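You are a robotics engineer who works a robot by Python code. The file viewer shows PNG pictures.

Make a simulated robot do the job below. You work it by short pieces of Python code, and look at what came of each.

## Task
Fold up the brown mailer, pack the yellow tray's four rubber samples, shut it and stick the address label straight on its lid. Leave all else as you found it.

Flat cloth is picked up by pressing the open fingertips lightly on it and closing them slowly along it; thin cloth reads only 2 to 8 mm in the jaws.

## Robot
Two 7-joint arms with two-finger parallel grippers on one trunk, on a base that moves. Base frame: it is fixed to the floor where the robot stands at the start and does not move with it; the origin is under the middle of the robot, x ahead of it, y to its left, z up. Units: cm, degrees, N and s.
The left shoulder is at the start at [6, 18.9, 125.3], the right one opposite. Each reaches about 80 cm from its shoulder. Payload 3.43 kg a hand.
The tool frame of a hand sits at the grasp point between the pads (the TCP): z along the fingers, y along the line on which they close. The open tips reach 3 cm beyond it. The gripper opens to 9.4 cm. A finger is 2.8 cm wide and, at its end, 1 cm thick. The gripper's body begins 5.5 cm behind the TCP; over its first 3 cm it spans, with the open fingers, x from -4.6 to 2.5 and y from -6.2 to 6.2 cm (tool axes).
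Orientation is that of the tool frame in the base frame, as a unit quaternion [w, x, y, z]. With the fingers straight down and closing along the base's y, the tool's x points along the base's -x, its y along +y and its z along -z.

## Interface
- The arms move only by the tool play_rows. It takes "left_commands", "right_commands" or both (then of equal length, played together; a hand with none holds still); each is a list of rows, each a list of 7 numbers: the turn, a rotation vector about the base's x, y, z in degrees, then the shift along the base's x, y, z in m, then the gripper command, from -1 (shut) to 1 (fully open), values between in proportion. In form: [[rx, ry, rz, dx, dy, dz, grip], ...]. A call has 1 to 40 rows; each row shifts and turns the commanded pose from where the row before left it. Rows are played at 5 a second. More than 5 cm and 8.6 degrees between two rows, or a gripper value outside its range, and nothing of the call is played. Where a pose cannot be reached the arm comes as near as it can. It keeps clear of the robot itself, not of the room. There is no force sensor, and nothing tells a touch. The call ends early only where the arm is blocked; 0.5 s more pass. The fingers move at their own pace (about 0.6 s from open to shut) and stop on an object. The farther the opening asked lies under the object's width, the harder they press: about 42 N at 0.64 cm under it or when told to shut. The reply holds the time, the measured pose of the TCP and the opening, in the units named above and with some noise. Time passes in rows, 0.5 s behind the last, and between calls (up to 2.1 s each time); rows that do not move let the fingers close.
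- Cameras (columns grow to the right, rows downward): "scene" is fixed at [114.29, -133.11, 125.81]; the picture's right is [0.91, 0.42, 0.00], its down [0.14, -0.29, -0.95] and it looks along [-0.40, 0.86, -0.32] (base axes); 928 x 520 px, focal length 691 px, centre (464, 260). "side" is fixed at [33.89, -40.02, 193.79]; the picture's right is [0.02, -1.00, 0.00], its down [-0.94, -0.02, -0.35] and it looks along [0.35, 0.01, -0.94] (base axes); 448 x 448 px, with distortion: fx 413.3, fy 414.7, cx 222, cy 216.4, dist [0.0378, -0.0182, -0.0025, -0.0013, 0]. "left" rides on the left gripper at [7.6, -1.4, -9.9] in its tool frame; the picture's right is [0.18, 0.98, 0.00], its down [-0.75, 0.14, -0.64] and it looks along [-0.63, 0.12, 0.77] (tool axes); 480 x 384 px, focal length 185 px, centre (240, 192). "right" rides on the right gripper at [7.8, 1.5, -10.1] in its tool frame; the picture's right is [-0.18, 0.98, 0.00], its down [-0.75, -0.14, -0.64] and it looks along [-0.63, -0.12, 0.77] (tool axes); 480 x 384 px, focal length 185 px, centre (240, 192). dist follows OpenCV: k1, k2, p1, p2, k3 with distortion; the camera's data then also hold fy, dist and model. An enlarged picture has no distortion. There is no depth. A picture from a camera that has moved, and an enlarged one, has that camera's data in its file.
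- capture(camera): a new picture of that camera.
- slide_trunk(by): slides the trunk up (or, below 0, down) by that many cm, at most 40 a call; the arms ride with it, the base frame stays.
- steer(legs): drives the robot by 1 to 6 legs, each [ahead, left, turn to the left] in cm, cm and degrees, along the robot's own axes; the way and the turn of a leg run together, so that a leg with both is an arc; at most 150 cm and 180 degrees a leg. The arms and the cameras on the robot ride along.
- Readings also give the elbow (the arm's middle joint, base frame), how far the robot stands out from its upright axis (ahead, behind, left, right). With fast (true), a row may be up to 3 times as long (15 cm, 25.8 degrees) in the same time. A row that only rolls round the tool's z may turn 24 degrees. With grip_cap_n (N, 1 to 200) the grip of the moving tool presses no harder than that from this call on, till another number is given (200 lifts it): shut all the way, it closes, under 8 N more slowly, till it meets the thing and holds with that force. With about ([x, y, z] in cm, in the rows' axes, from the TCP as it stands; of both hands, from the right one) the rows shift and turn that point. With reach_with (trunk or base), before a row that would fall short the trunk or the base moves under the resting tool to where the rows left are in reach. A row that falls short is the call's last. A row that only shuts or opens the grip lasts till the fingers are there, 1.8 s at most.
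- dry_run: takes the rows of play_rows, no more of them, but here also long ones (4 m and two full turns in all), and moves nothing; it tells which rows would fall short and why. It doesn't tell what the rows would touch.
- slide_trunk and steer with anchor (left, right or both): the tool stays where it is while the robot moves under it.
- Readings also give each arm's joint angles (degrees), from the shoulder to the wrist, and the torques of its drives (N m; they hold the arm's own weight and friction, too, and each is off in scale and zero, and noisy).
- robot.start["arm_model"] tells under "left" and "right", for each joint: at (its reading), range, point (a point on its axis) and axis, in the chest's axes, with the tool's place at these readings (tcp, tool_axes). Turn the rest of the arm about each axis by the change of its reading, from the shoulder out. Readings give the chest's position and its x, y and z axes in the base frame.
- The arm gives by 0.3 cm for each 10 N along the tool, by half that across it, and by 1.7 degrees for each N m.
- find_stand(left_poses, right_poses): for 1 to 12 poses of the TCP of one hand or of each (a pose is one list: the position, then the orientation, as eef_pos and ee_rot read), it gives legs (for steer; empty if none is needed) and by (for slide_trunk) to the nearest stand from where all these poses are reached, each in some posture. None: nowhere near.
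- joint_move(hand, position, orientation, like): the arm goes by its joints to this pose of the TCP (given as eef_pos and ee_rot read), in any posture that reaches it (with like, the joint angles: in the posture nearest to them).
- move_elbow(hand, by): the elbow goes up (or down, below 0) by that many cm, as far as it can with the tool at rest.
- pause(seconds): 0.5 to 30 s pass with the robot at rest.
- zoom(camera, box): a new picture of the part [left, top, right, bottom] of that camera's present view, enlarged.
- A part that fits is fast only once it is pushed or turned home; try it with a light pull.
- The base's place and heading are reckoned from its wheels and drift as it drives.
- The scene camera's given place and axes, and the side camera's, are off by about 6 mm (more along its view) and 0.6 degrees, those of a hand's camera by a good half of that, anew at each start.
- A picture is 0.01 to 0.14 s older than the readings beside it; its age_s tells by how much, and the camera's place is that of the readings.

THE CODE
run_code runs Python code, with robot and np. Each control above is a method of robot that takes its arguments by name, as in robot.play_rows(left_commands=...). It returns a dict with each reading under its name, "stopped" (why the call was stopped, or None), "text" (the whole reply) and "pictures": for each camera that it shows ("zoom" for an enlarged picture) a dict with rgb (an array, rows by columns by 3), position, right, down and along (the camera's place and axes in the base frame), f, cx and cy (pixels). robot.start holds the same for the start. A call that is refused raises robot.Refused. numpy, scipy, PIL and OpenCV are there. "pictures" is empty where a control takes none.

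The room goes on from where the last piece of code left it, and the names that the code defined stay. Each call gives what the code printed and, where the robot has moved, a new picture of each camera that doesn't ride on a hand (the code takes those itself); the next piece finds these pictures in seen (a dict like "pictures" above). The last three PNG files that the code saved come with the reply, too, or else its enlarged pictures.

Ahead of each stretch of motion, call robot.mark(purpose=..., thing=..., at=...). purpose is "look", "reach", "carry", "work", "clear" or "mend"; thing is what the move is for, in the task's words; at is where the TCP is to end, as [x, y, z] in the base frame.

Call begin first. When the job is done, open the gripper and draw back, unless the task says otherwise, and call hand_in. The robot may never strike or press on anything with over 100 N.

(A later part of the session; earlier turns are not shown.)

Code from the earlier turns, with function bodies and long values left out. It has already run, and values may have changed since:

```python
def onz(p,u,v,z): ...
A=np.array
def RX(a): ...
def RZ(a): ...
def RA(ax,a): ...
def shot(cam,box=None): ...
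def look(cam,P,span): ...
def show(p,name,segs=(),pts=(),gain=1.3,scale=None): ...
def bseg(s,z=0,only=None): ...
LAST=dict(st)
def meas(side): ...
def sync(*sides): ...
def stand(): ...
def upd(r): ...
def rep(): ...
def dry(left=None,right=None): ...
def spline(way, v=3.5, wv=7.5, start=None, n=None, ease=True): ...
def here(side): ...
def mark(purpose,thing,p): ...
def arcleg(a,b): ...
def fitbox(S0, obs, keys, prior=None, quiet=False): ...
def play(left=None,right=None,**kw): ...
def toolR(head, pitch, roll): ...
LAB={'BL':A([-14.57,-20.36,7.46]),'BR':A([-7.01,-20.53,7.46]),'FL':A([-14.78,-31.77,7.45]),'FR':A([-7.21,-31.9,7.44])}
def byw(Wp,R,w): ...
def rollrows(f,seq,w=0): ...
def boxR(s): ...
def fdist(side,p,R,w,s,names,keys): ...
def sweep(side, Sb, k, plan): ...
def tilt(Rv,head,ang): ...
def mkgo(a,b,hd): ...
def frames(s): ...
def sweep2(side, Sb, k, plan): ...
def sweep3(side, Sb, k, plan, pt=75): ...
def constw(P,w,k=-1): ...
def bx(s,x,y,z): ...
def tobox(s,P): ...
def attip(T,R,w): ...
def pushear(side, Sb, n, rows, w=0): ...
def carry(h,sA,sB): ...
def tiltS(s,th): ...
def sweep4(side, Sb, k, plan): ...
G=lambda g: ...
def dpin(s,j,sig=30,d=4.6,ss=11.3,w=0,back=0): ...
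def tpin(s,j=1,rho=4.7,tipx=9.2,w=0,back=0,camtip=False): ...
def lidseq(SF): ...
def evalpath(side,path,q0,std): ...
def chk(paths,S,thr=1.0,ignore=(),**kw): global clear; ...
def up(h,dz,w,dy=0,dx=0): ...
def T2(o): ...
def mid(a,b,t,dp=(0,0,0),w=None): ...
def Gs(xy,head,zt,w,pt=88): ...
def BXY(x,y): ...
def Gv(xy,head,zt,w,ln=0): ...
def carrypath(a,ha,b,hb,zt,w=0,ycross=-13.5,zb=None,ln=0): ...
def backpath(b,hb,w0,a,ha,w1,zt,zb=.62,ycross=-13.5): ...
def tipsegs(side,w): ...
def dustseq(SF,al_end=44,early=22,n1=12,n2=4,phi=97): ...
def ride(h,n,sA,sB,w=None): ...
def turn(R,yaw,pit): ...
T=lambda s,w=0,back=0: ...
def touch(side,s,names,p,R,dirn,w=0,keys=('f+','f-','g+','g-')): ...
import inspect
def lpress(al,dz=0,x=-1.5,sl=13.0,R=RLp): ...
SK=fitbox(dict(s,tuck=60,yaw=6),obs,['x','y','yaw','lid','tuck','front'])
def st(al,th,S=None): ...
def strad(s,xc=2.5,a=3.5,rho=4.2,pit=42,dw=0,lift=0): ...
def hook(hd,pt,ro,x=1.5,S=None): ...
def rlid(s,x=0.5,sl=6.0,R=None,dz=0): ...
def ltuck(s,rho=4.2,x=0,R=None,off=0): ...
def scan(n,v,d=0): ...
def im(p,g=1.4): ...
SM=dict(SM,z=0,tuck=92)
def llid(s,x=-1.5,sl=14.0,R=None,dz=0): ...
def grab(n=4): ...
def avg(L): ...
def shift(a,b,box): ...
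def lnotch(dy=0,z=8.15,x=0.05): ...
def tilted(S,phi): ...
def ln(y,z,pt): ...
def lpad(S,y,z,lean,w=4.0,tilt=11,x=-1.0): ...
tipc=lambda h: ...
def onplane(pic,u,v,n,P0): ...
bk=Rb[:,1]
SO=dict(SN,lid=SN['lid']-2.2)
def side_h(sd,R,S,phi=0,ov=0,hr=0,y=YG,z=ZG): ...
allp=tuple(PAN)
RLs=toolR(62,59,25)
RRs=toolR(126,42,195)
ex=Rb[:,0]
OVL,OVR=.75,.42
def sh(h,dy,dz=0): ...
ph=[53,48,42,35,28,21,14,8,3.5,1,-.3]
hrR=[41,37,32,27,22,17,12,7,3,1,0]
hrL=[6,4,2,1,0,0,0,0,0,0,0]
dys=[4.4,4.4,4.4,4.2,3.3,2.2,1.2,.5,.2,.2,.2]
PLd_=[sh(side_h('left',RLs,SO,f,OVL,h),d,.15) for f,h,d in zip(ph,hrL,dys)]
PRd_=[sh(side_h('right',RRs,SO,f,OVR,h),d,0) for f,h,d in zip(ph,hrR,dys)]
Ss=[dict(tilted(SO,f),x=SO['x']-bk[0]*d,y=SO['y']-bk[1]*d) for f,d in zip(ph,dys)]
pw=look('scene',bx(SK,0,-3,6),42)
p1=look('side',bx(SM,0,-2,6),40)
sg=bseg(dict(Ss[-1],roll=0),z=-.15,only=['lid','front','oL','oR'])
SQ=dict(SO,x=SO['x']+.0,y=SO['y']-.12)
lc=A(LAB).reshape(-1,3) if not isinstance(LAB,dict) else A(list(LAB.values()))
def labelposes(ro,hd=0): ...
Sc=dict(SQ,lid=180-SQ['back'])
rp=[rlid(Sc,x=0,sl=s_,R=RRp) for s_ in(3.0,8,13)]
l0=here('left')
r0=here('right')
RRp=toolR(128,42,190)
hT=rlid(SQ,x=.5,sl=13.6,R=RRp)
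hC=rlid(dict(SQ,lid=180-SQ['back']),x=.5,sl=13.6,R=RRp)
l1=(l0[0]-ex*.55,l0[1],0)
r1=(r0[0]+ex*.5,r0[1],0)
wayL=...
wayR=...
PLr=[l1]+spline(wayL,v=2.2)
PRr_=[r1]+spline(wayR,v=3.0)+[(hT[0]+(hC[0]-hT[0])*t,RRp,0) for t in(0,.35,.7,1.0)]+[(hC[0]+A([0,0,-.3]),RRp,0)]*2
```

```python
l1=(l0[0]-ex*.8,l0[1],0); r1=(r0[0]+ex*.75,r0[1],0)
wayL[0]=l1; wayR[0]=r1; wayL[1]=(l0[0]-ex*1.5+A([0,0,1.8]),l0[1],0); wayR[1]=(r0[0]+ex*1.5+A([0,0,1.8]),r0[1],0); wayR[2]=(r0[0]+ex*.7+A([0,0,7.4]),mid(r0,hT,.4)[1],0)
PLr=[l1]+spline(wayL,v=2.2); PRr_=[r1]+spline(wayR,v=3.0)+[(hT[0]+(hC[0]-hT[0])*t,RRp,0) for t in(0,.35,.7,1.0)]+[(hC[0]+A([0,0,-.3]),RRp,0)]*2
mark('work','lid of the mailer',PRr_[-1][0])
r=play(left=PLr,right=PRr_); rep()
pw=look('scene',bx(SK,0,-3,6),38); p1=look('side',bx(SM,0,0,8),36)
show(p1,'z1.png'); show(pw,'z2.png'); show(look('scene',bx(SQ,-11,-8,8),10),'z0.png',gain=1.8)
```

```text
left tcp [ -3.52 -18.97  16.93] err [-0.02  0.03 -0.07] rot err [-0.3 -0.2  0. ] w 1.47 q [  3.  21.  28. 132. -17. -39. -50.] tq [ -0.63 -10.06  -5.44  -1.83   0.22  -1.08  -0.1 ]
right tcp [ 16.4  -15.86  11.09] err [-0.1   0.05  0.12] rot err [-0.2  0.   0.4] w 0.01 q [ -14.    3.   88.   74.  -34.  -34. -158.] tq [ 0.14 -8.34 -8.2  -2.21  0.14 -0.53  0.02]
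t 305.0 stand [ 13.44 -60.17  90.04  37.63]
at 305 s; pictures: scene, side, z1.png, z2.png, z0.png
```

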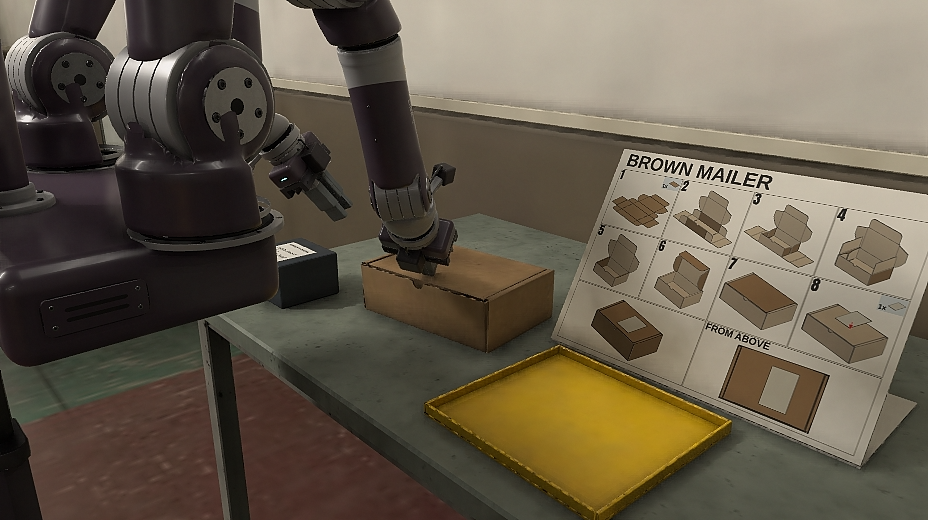

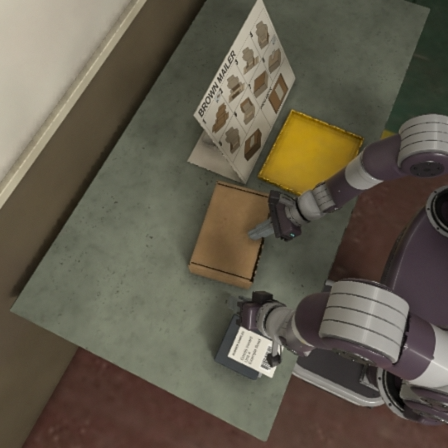

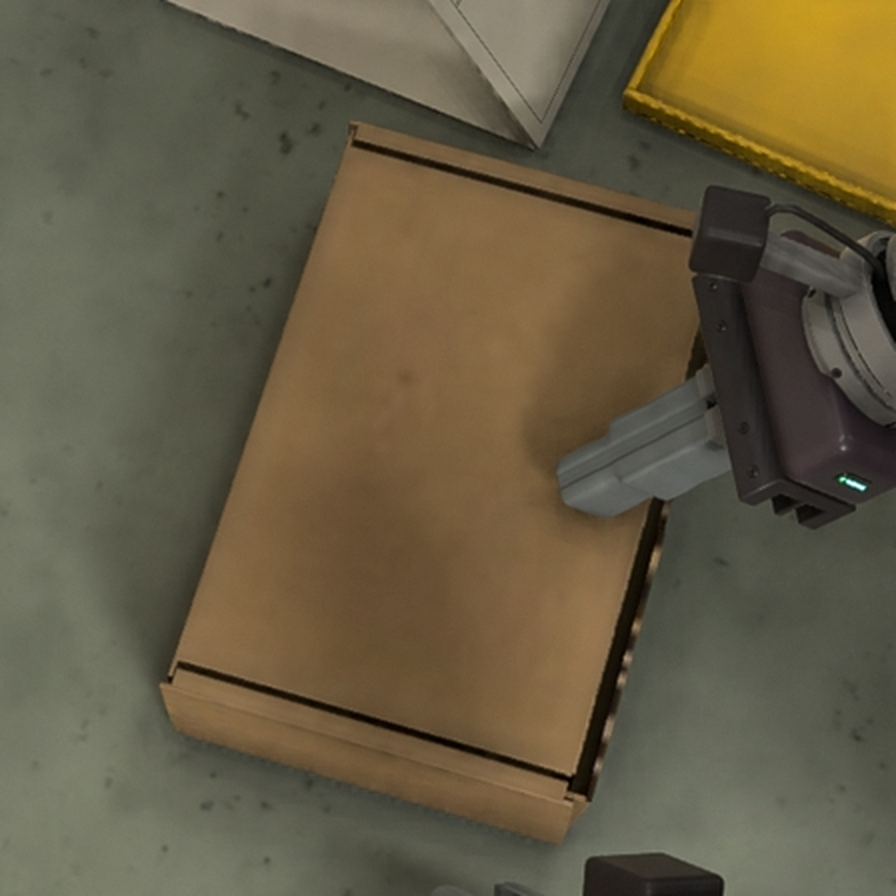

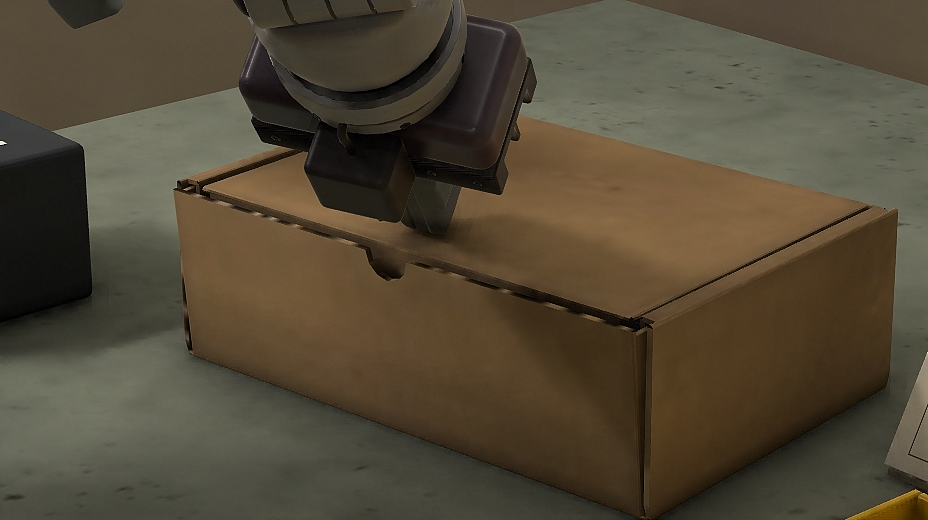

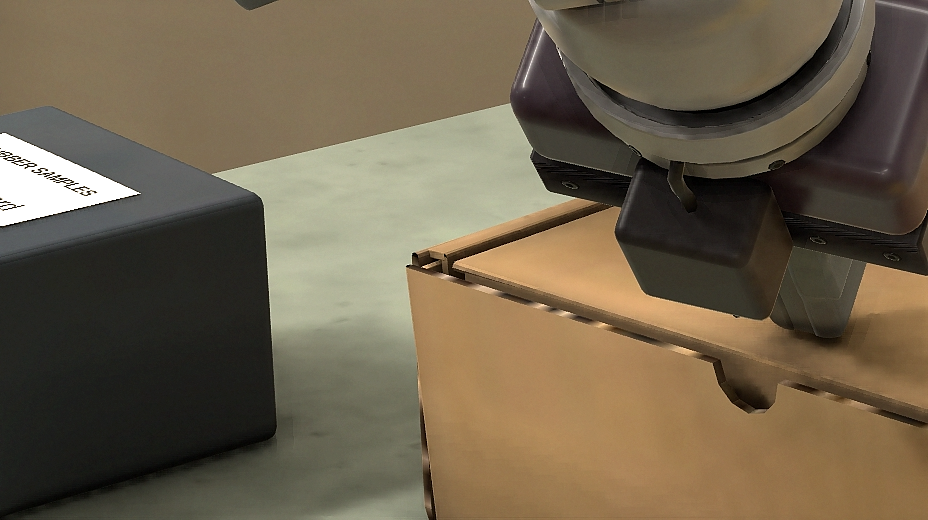

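```python
r0=here('right')
PRx=spline([r0,(r0[0]+A([.5,-.2,2]),r0[1],0),(r0[0]+A([6,1.5,5]),toolR(130,38,190),0)],v=2.5)
mark('clear','lid of the mailer',PRx[-1][0])
r=play(right=PRx)
mark('reach','address label',here('left')[0]+A([0,-17,0]))
leg=arcleg(stand()[:3],(13.5,-77,90)); print(leg); r=upd(robot.steer(legs=[leg])); print(r['stopped']); sync('left','right'); rep()
pl1=look('side',[-11,-26,7.45],20); pl2=look('scene',[-11,-27,7.45],16); p3=shot('left')
L4=[LAB[k] for k in('BL','BR','FR','FL')]; lsg=[(L4[i],L4[(i+1)%4]) for i in range(4)]
show(pl1,'z0.png',lsg); show(pl2,'z1.png',lsg); show(p3,'z2.png',lsg)
```

```text
[-16.813770880254843, -0.1035214277641078, -0.044237966791897065]
None
left tcp [ -3.58 -36.12  16.99] err [0. 0. 0.] rot err [0. 0. 0.] w 1.47 q [  3.  21.  28. 132. -17. -38. -50.] tq [-1.18 -9.32 -5.73 -1.68  0.14 -0.95 -0.07]
right tcp [ 22.41 -31.4   15.99] err [0. 0. 0.] rot err [0. 0. 0.] w 0.01 q [   1.   -2.   81.   83.  -54.  -40. -152.] tq [-0.12 -7.73 -9.2  -3.26  0.08 -0.93  0.05]
t 308.3 stand [ 13.38 -77.32  90.12  37.65]
at 308 s; pictures: scene, side, z0.png, z1.png, z2.png
```

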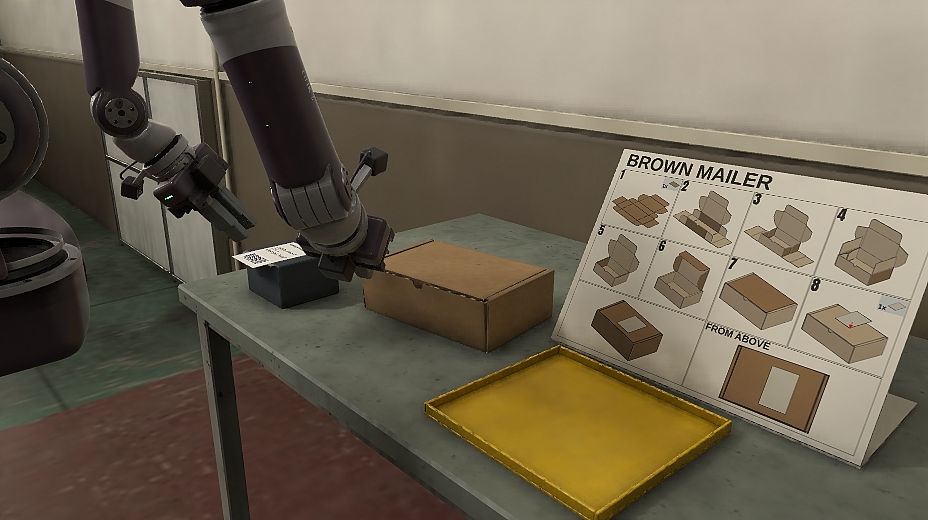

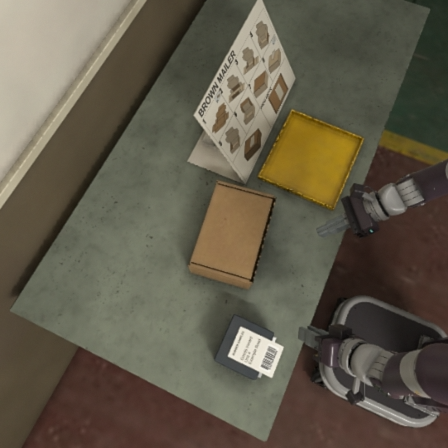

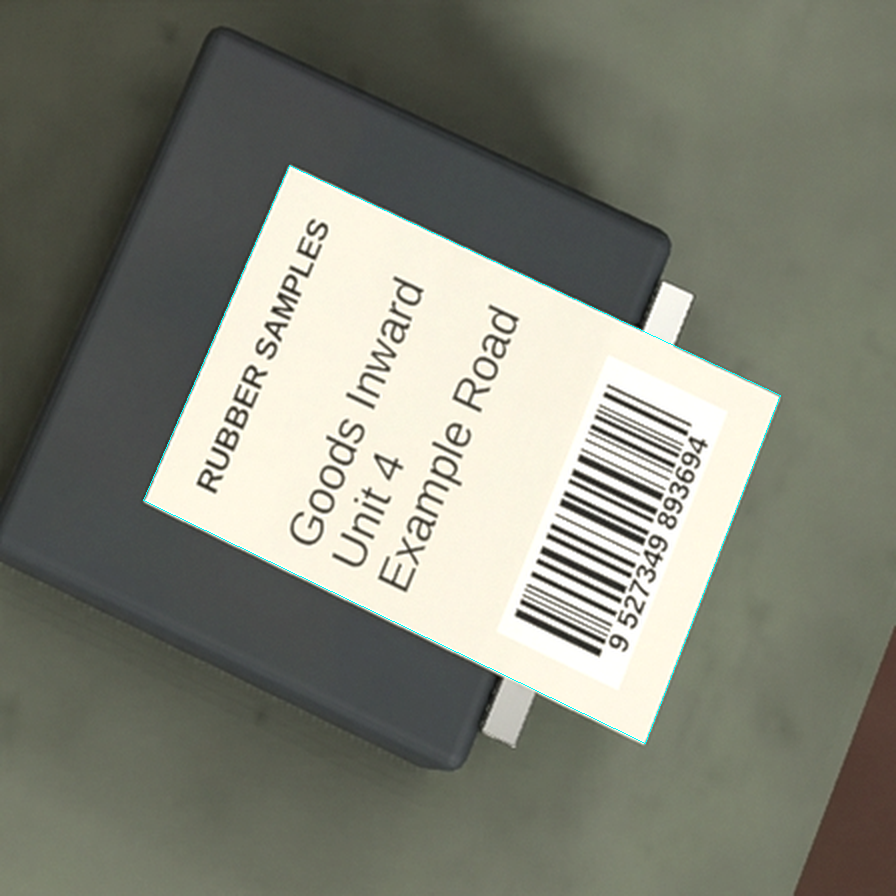

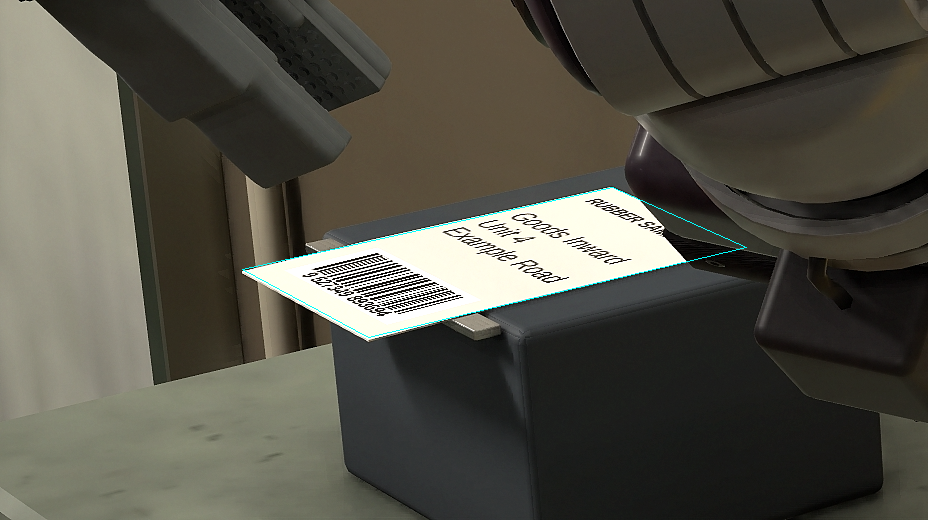

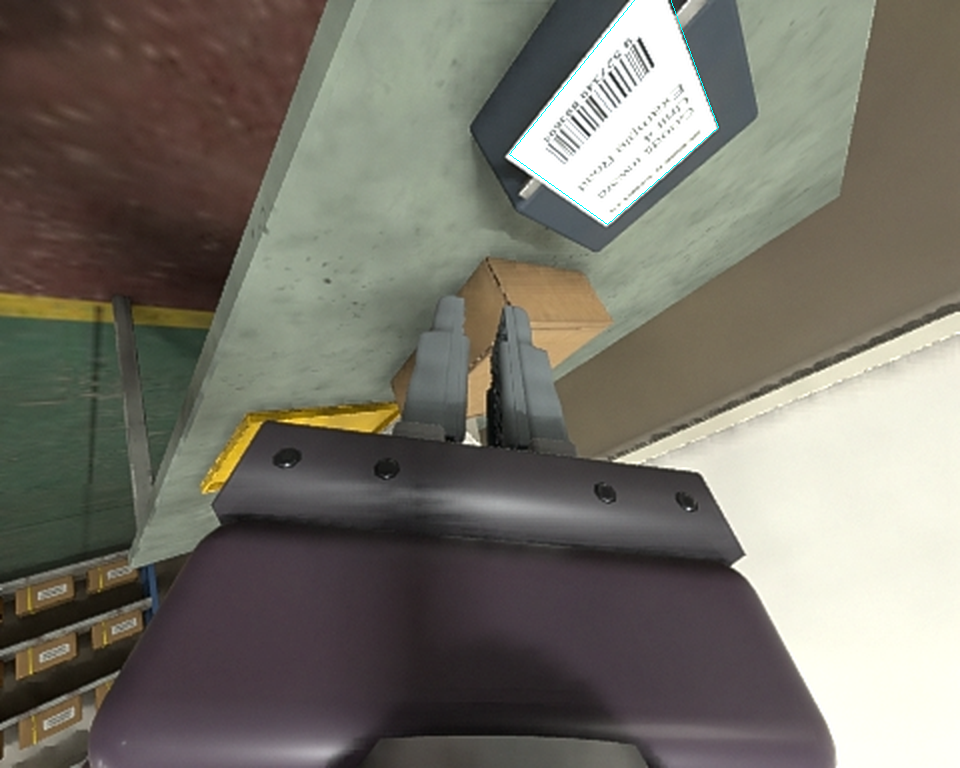

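```python
pw=look('scene',bx(SK,0,-3,6),38); p1=look('side',bx(SM,0,0,8),32)
Sc=dict(SQ,lid=88.1); sg=bseg(Sc,z=-.15,only=['lid'])
show(p1,'z1.png'); show(pw,'z2.png')
lyaw=np.degrees(np.arctan2(*((LAB['BL']+LAB['BR']-LAB['FL']-LAB['FR'])[[1,0]]))); lf=(LAB['FL']+LAB['FR'])/2; print(lyaw,lf)
Rg=toolR(lyaw,0,90); zg=Rg[:,2]
G=attip(lf+zg*1.85+A([0,0,-.03]),Rg,2.0); pre=(G[0]-zg*3.2,Rg,2.0)
l0=here('left')
way=[l0,(A([-8,-38.0,13.0]),toolR(84,24,74),2.0),(pre[0]+A([0,-1.5,.6]),toolR(lyaw,2,89),2.0),pre]
PLg=spline(way,v=3.0,wv=8)
chk({'left':PLg+[G]},Sc,1.5); dry(left=PLg+[G])
```

```text
88.96888790469238 [-10.99 -31.84   7.45]
10 [('left', {'disp:f-': 1.4, 'label:f+': 0.9})]
n 11 end q {'left': [17.0, 50.0, 84.0, 59.0, -19.0, -102.0, -94.0]}
dry: every row is in reach
at 308 s; pictures: scene, side, z1.png, z2.png
```

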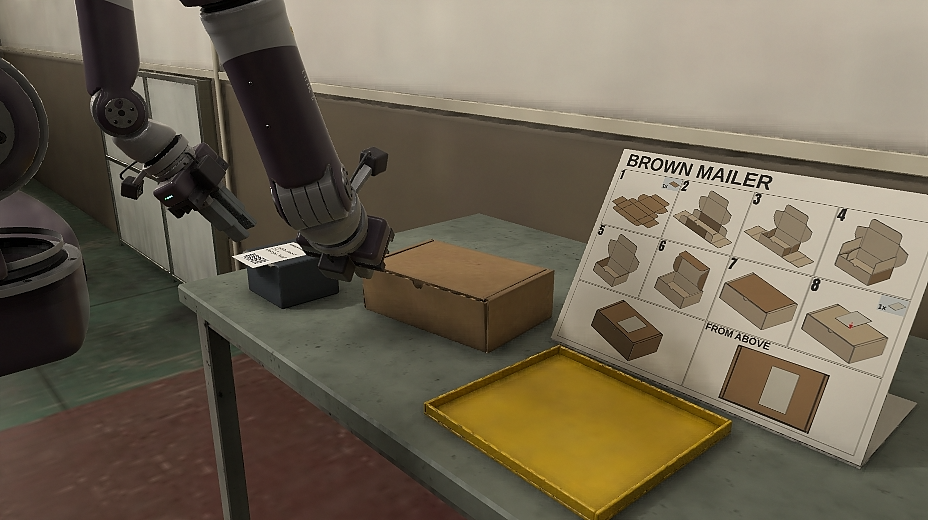

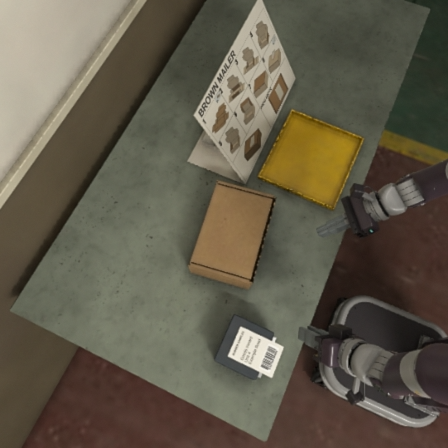

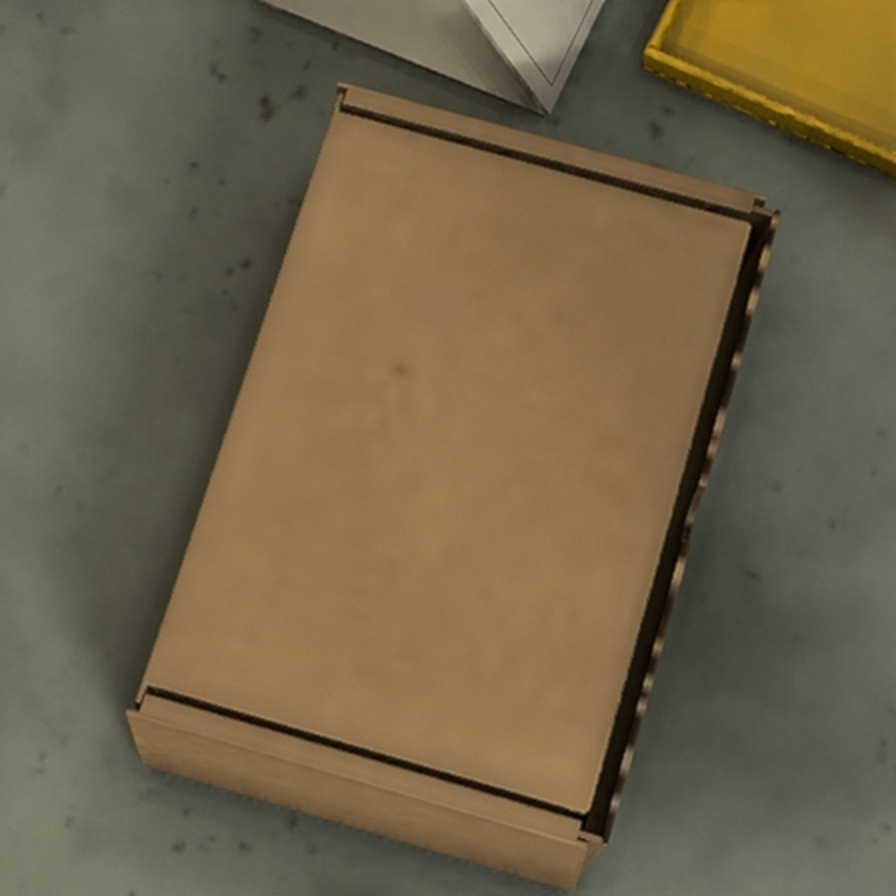

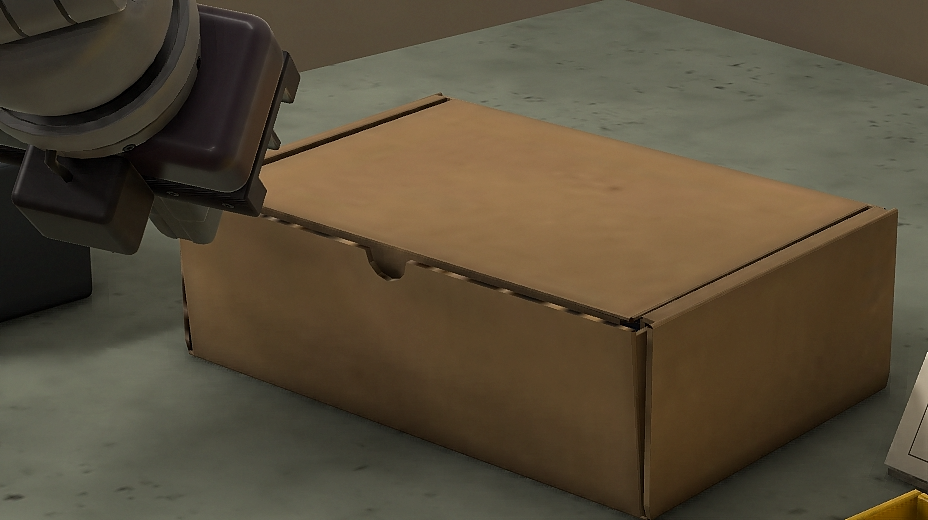

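```python
lidpx={('lid',11.42,15.95,-.15):(341,111),('lid',11.42,31.79,-.15):(752,224),('lid',-11.42,31.79,-.15):(585,813),('lid',-11.42,15.95,-.15):(150,686)}
obs=[(p1,2,dict(lidpx)),(pw,1,{('lid',11.42,31.79,-.15):(632,317),('front',12.22,-15.85,-.15):(636,335),('front',-12.22,-8.13,-.15):(192,355),('oR',20.37,8.25,-.15):(898,210),('oR',20.37,-8.25,-.15):(651,327),('oR',12.53,8.25,-.15):(888,387),('lid',11.42,15.95,-.15):(868,206),('lid',-11.42,15.95,-.15):(450,99)})]
Sc=fitbox(Sc,obs,['x','y','yaw','lid','front','z']); Sc['z']=0
LIDs=A([onz(p1,u/2,v/2,8.08) for u,v in lidpx.values()]); print(LIDs.round(2),LIDs.mean(0),np.degrees(np.arctan2(*(LIDs[0]+LIDs[1]-LIDs[2]-LIDs[3])[[1,0]])),np.degrees(np.arctan2(*(LIDs[0]+LIDs[3]-LIDs[2]-LIDs[1])[[1,0]])))
mark('reach','address label',G[0])
r=play(left=PLg,grip_cap_n=200); rep()
pl1=look('side',[-11,-31,7.45],20); pl2=look('scene',[-11,-31,7.45],12); p3=shot('left')
show(pl1,'z0.png',lsg+tipsegs('left',2)); show(pl2,'z1.png',lsg+tipsegs('left',2)); show(p3,'z2.png',lsg+tipsegs('left',2))
```

```text
{'x': 15.14, 'y': -8.92, 'yaw': 7.17, 'lid': 88.03, 'front': 86.69, 'z': -0.12} res [-0.06  0.09 -0.06  0.02  0.15 -0.1   0.01 -0.14 -0.12  0.01 -0.06 -0.12  0.06  0.05 -0.06  0.05  0.05  0.02  0.01 -0.03 -0.13 -0.06  0.13  0.04]
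[[ 25.57   0.21   8.08]
 [ 27.43 -15.52   8.08]
 [  4.61 -18.22   8.08]
 [  2.69  -2.67   8.08]] [15.08 -9.05  8.08] 6.961754173164817 96.89608040531493
left tcp [-10.98 -36.13   7.32] err [ 0.09  0.05 -0.09] rot err [0.6 0.  0. ] w 1.97 q [  22.   58.   69.   78.  -26. -113. -100.] tq [ -0.67 -11.79  -2.38   0.66   0.11  -1.46  -0.14]
right tcp [ 22.39 -31.31  15.95] err [-0.03  0.09 -0.04] rot err [-0.1  0.   0. ] w 0.01 q [   1.   -2.   80.   84.  -54.  -40. -152.] tq [ 0.18 -7.88 -8.71 -3.02  0.09 -1.08  0.01]
t 310.7 stand [ 13.32 -77.2   90.12  37.26]
at 311 s; pictures: scene, side, z0.png, z1.png, z2.png
```

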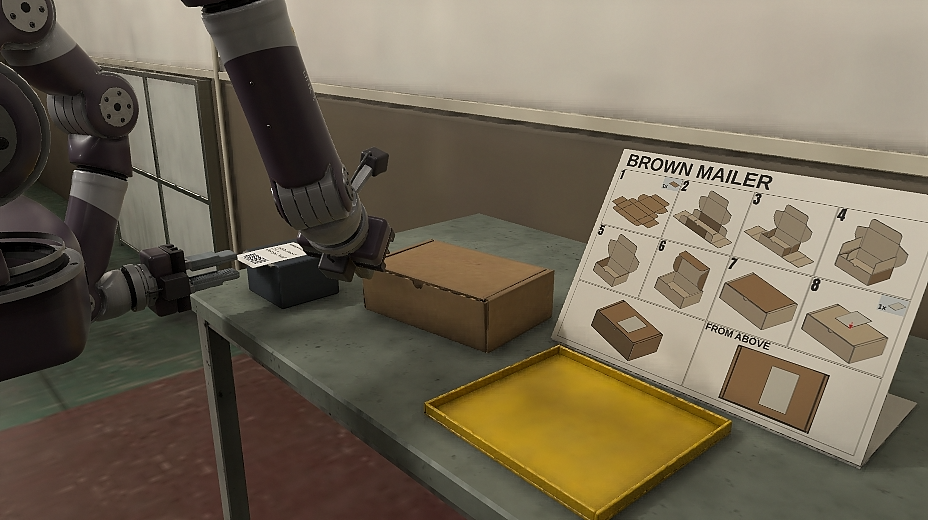

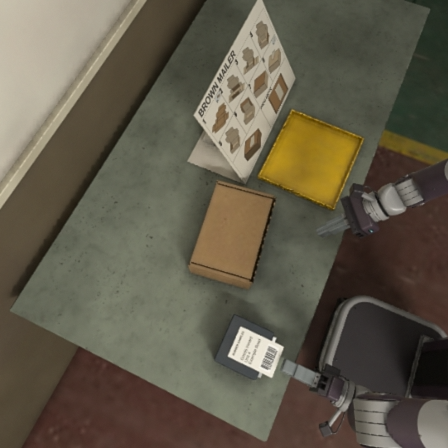

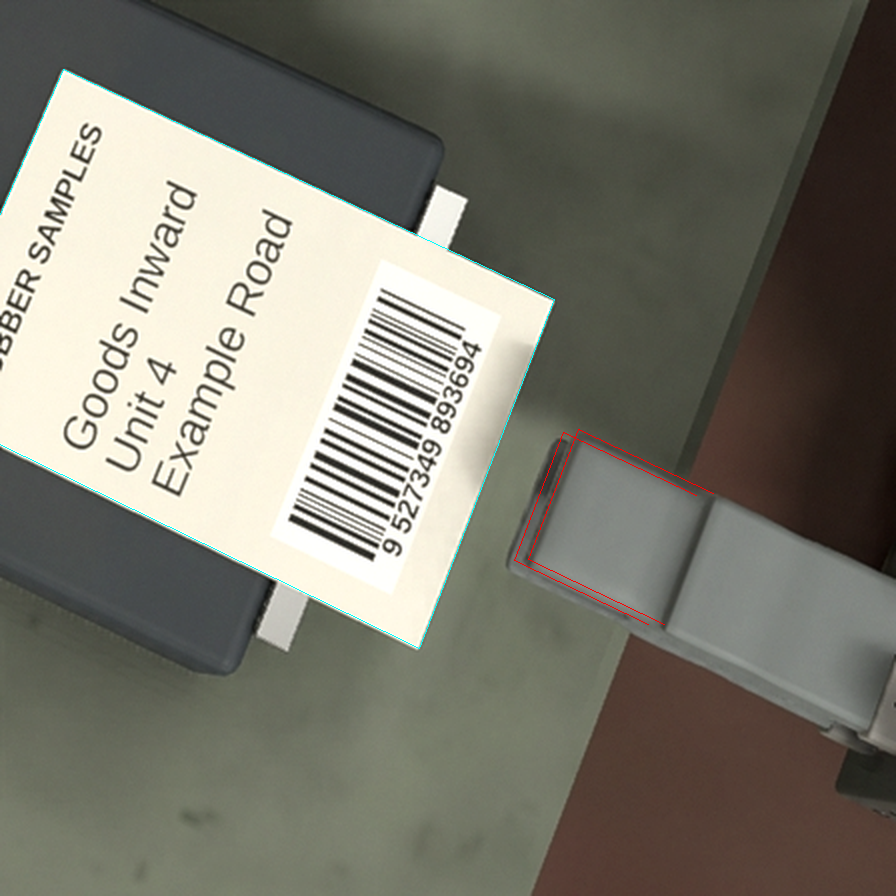

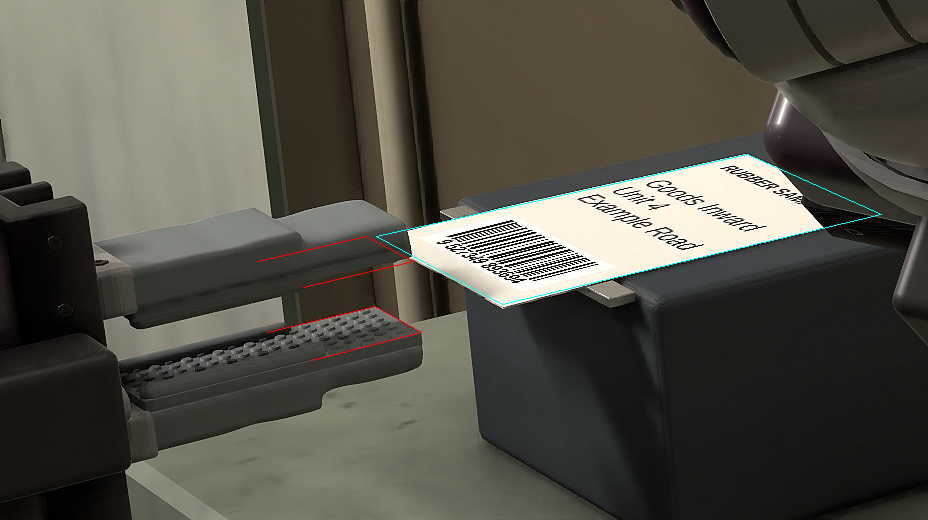

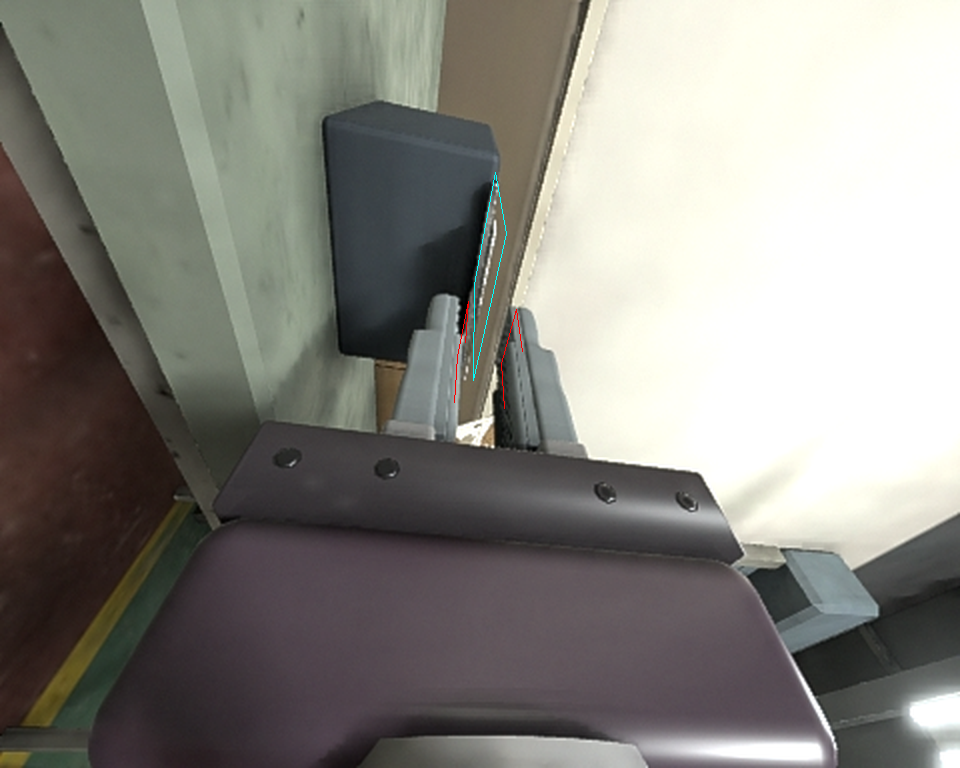

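```python
Rg2=RX(-.5)@Rg; G2=(G[0]+A([-.03,-.08,.08]),Rg2,2.0)
l0=here('left')
PLi=[mid(l0,G2,.35,w=1.8),mid(l0,G2,.75,w=1.4),(G2[0],Rg2,1.2),(G2[0],Rg2,.6),(G2[0],Rg2,0),(G2[0],Rg2,0)]
mark('reach','address label',G2[0])
r=play(left=PLi); rep()
pl1=look('side',[-11,-28,7.45],22); pl2=look('scene',[-11,-29,7.45],12)
show(pl1,'z0.png',lsg); show(pl2,'z1.png',lsg)
```

```text
left tcp [-10.99 -32.79   7.46] err [ 0.05  0.27 -0.03] rot err [0.3 0.  0. ] w 0.05 q [  18.   55.   71.   72.  -20. -107.  -96.] tq [ -0.11 -10.27  -2.81  -0.28   0.31  -0.88  -0.1 ]
right tcp [ 22.39 -31.33  15.95] err [-0.02  0.07 -0.04] rot err [-0.1  0.   0. ] w 0.01 q [   1.   -2.   80.   84.  -54.  -40. -152.] tq [ 0.   -8.03 -8.7  -2.85  0.17 -1.04 -0.01]
t 312.6 stand [ 13.52 -77.24  90.11  37.34]
at 313 s; pictures: scene, side, z0.png, z1.png
```

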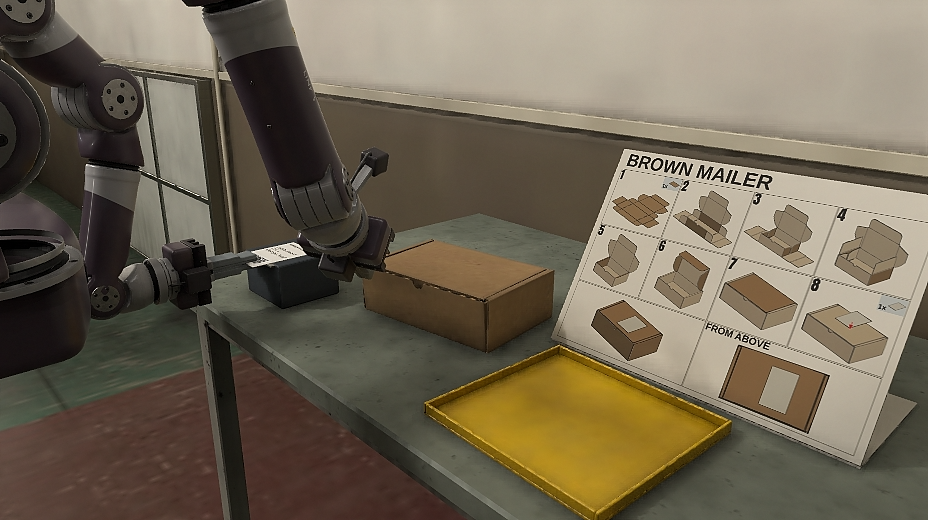

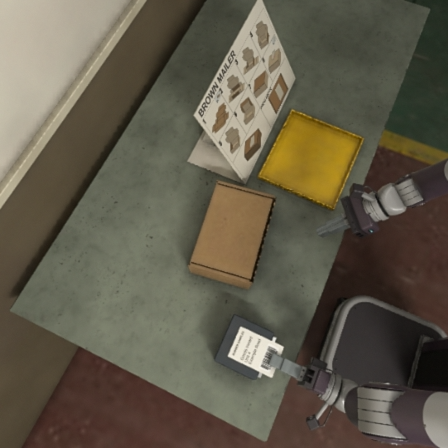

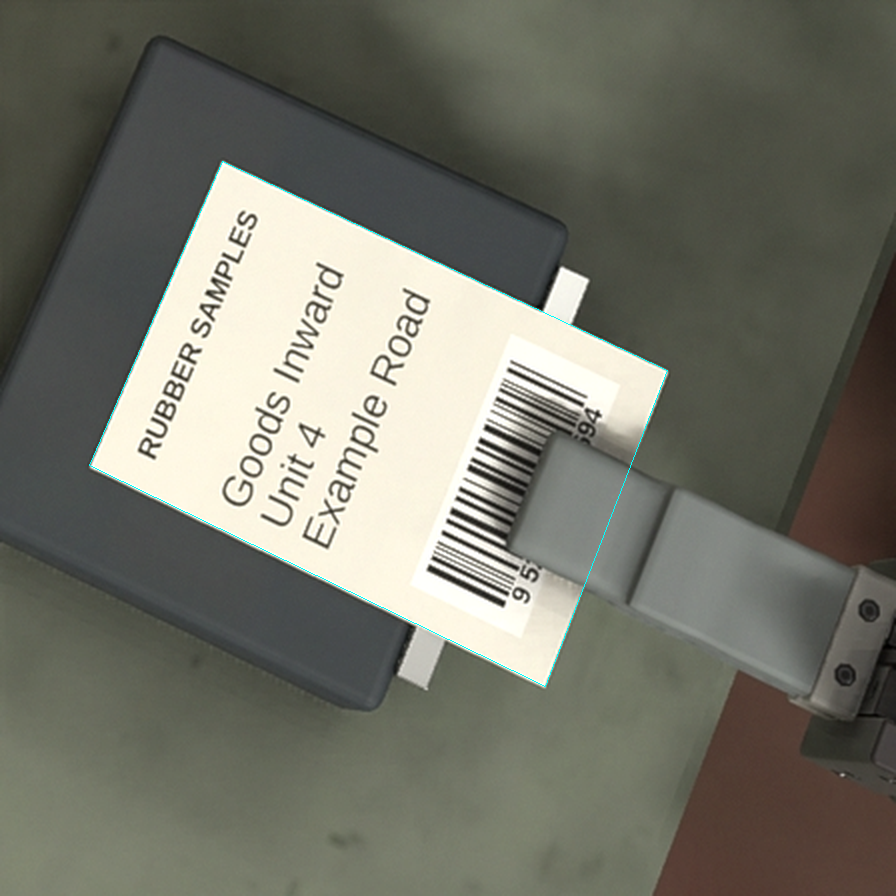

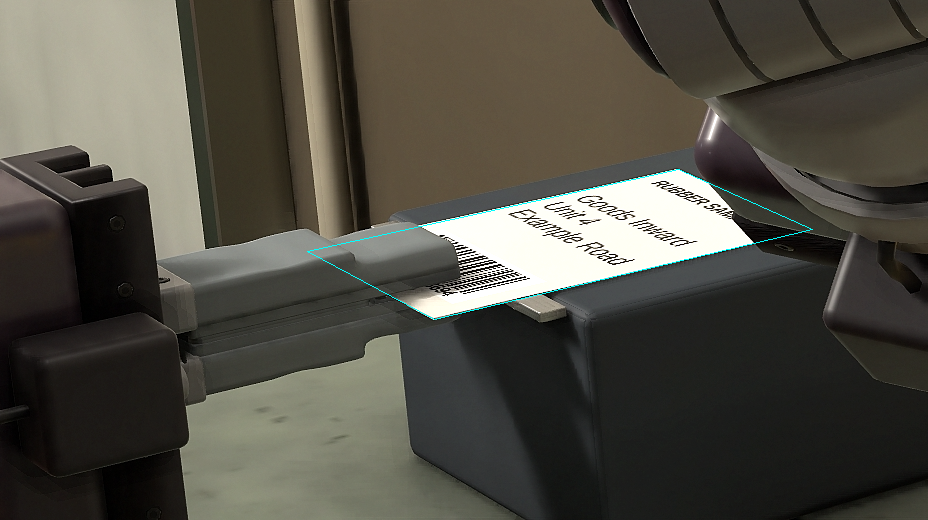

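```python
p,R=meas('left'); LH=A([R.T@(c-p) for c in L4]); print(LH.round(2))
l0=here('left'); far=(LAB['BL']+LAB['BR'])/2; lx=RZ(lyaw-90)[:,0]
def peel(a,dz,db): Q=RA(lx,-a); return (far+Q@(l0[0]-far)+A([0,0,dz])-zg*db,Q@l0[1],0)
PLp=[peel(.7,.05,.03),peel(1.8,.15,.1),peel(3.2,.4,.25),peel(5,.9,.45),peel(6.5,1.8,.6),peel(7.5,2.8,.6)]
mark('carry','address label',PLp[-1][0])
r=play(left=PLp); rep()
p,R=meas('left'); Lw=[p+R@c for c in LH]; hs=[(Lw[i],Lw[(i+1)%4],(255,0,0)) for i in range(4)]
pl1=look('side',[-11,-27,9],22); pl2=look('scene',[-11,-27,9],16); p3=shot('left')
show(pl1,'z0.png',hs); show(pl2,'z1.png',hs); show(p3,'z2.png',hs)
```

```text
[[ 3.79  0.03 12.37]
 [-3.77  0.04 12.33]
 [-3.77 -0.01  0.96]
 [ 3.8  -0.01  0.95]]
left tcp [-11.07 -33.36  11.99] err [-0.01  0.19  0.05] rot err [ 0. -0.  0.] w 0.06 q [ 19.  38.  72.  89. -20. -99. -96.] tq [ -1.15 -10.27  -3.98  -0.82   0.12  -1.63  -0.2 ]
right tcp [ 22.37 -31.31  15.95] err [-0.04  0.09 -0.04] rot err [-0.1  0.   0. ] w 0.01 q [   1.   -2.   80.   84.  -54.  -40. -152.] tq [-0.17 -8.61 -8.76 -2.55  0.18 -1.04 -0.02]
t 314.4 stand [ 13.49 -77.22  90.12  37.34]
at 314 s; pictures: scene, side, z0.png, z1.png, z2.png
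```

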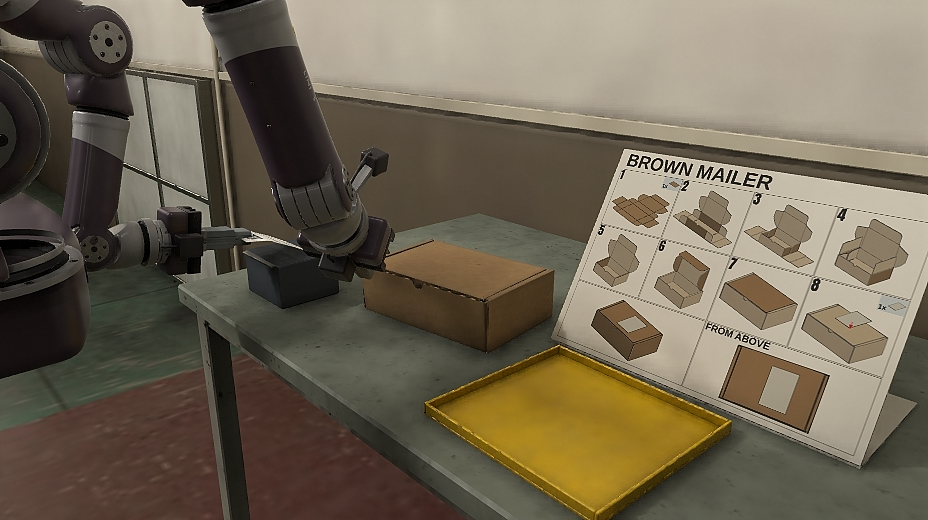

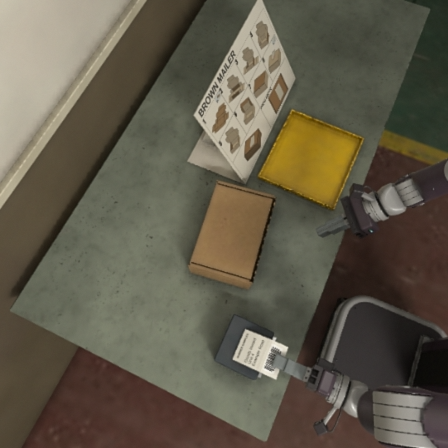

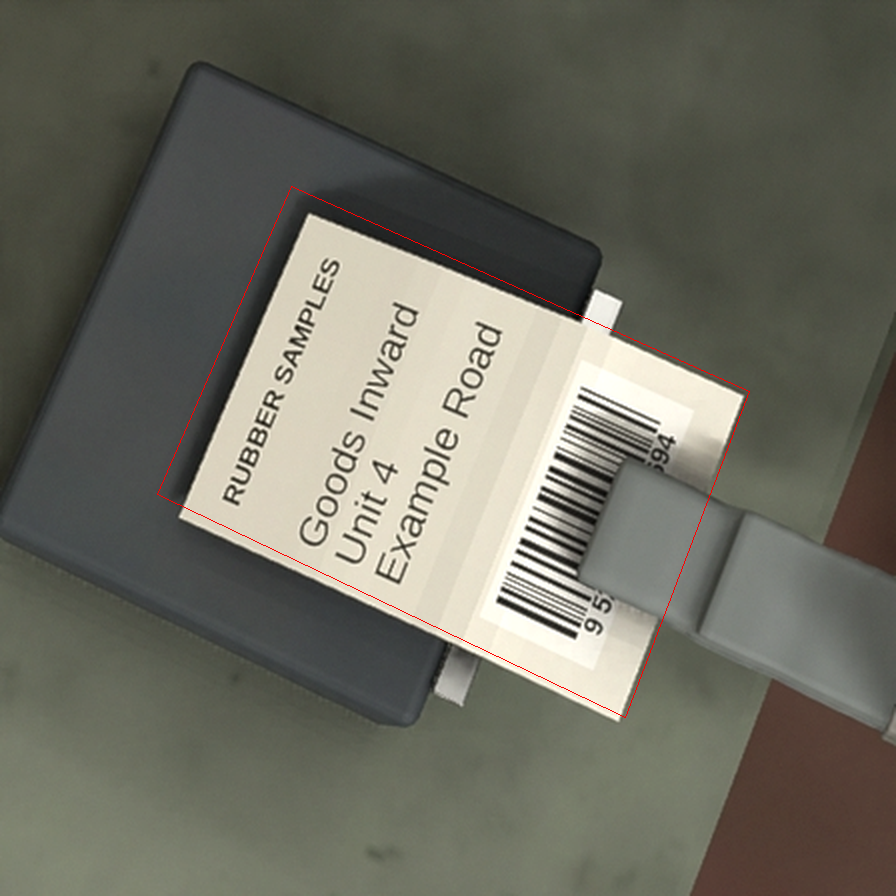

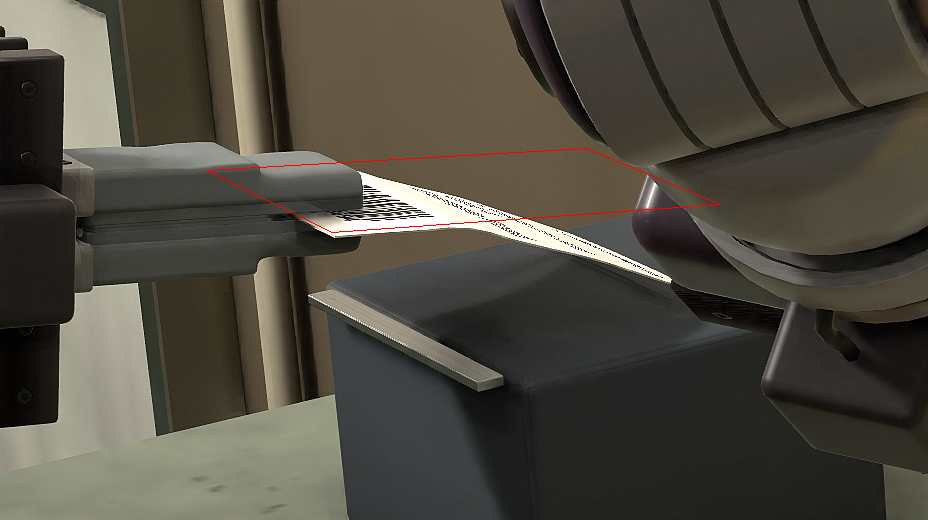

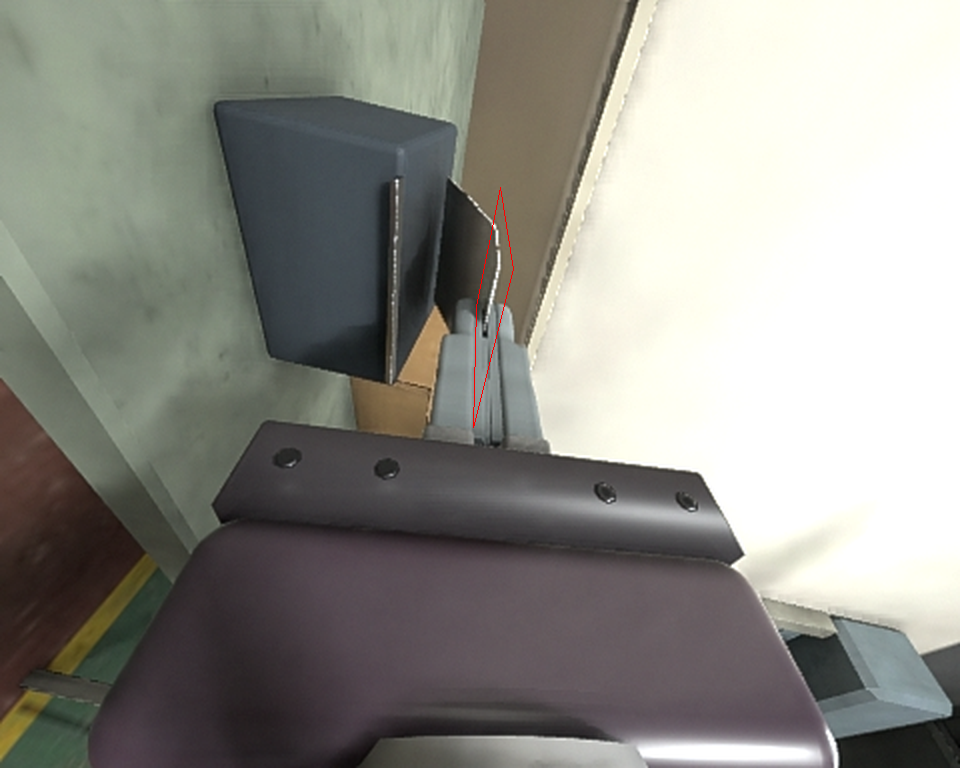

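```python
BYAW=6.97; Sc=dict(Sc,x=15.1,y=-8.95,yaw=BYAW)
Rb=frames(Sc)['base'][0]; ex,bk=Rb[:,0],Rb[:,1]
print('lid centre in box coords',tobox(Sc,LIDs.mean(0)))
Rpl=toolR(90+BYAW,7.5,90)
def lab(yt,zt,x=0,w=0,R=None): return attip(bx(Sc,x,yt,zt),Rpl if R is None else R,w)
hov=lab(-3.1,14.2)
l0=here('left'); r0=here('right')
wayL=[l0,(l0[0]+A([1.5,.8,3.2]),mid(l0,hov,.1)[1],0),mid(l0,hov,.6,dp=(0,-.5,2.2)),hov]
RRq=toolR(138,33,186); hR=rlid(Sc,x=7.0,sl=4.0,R=RRq,dz=3.5)
wayR=[r0,(r0[0]+A([4,10,1.2]),mid(r0,hR,.45)[1],0),hR]
PLc=spline(wayL,v=2.4,wv=5); PRc=spline(wayR,v=3.5)
chk({'left':PLc,'right':PRc},Sc,2.0); dry(left=PLc,right=PRc)
print([q.round()[3:].tolist() for q in evalpath('right',PRc+[rlid(Sc,x=0,sl=4.0,R=RRq)],LAST['right_joint angles'],stand())[2]])
```

```text
lid centre in box coords [-0.03 -0.1   8.08]
n 16 end q {'left': [-34.0, 59.0, 37.0, 59.0, 45.0, -64.0, -107.0], 'right': [3.0, 68.0, 23.0, 38.0, -98.0, -41.0, -107.0]}
dry: every row is in reach
[[77.0, -62.0, -39.0, -145.0], [69.0, -72.0, -39.0, -138.0], [60.0, -80.0, -40.0, -131.0], [50.0, -86.0, -40.0, -124.0], [40.0, -92.0, -41.0, -117.0], [34.0, -95.0, -42.0, -113.0], [32.0, -97.0, -42.0, -109.0], [32.0, -99.0, -42.0, -106.0], [33.0, -100.0, -42.0, -104.0], [31.0, -92.0, -35.0, -108.0]]
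at 314 s; pictures: scene, side
```

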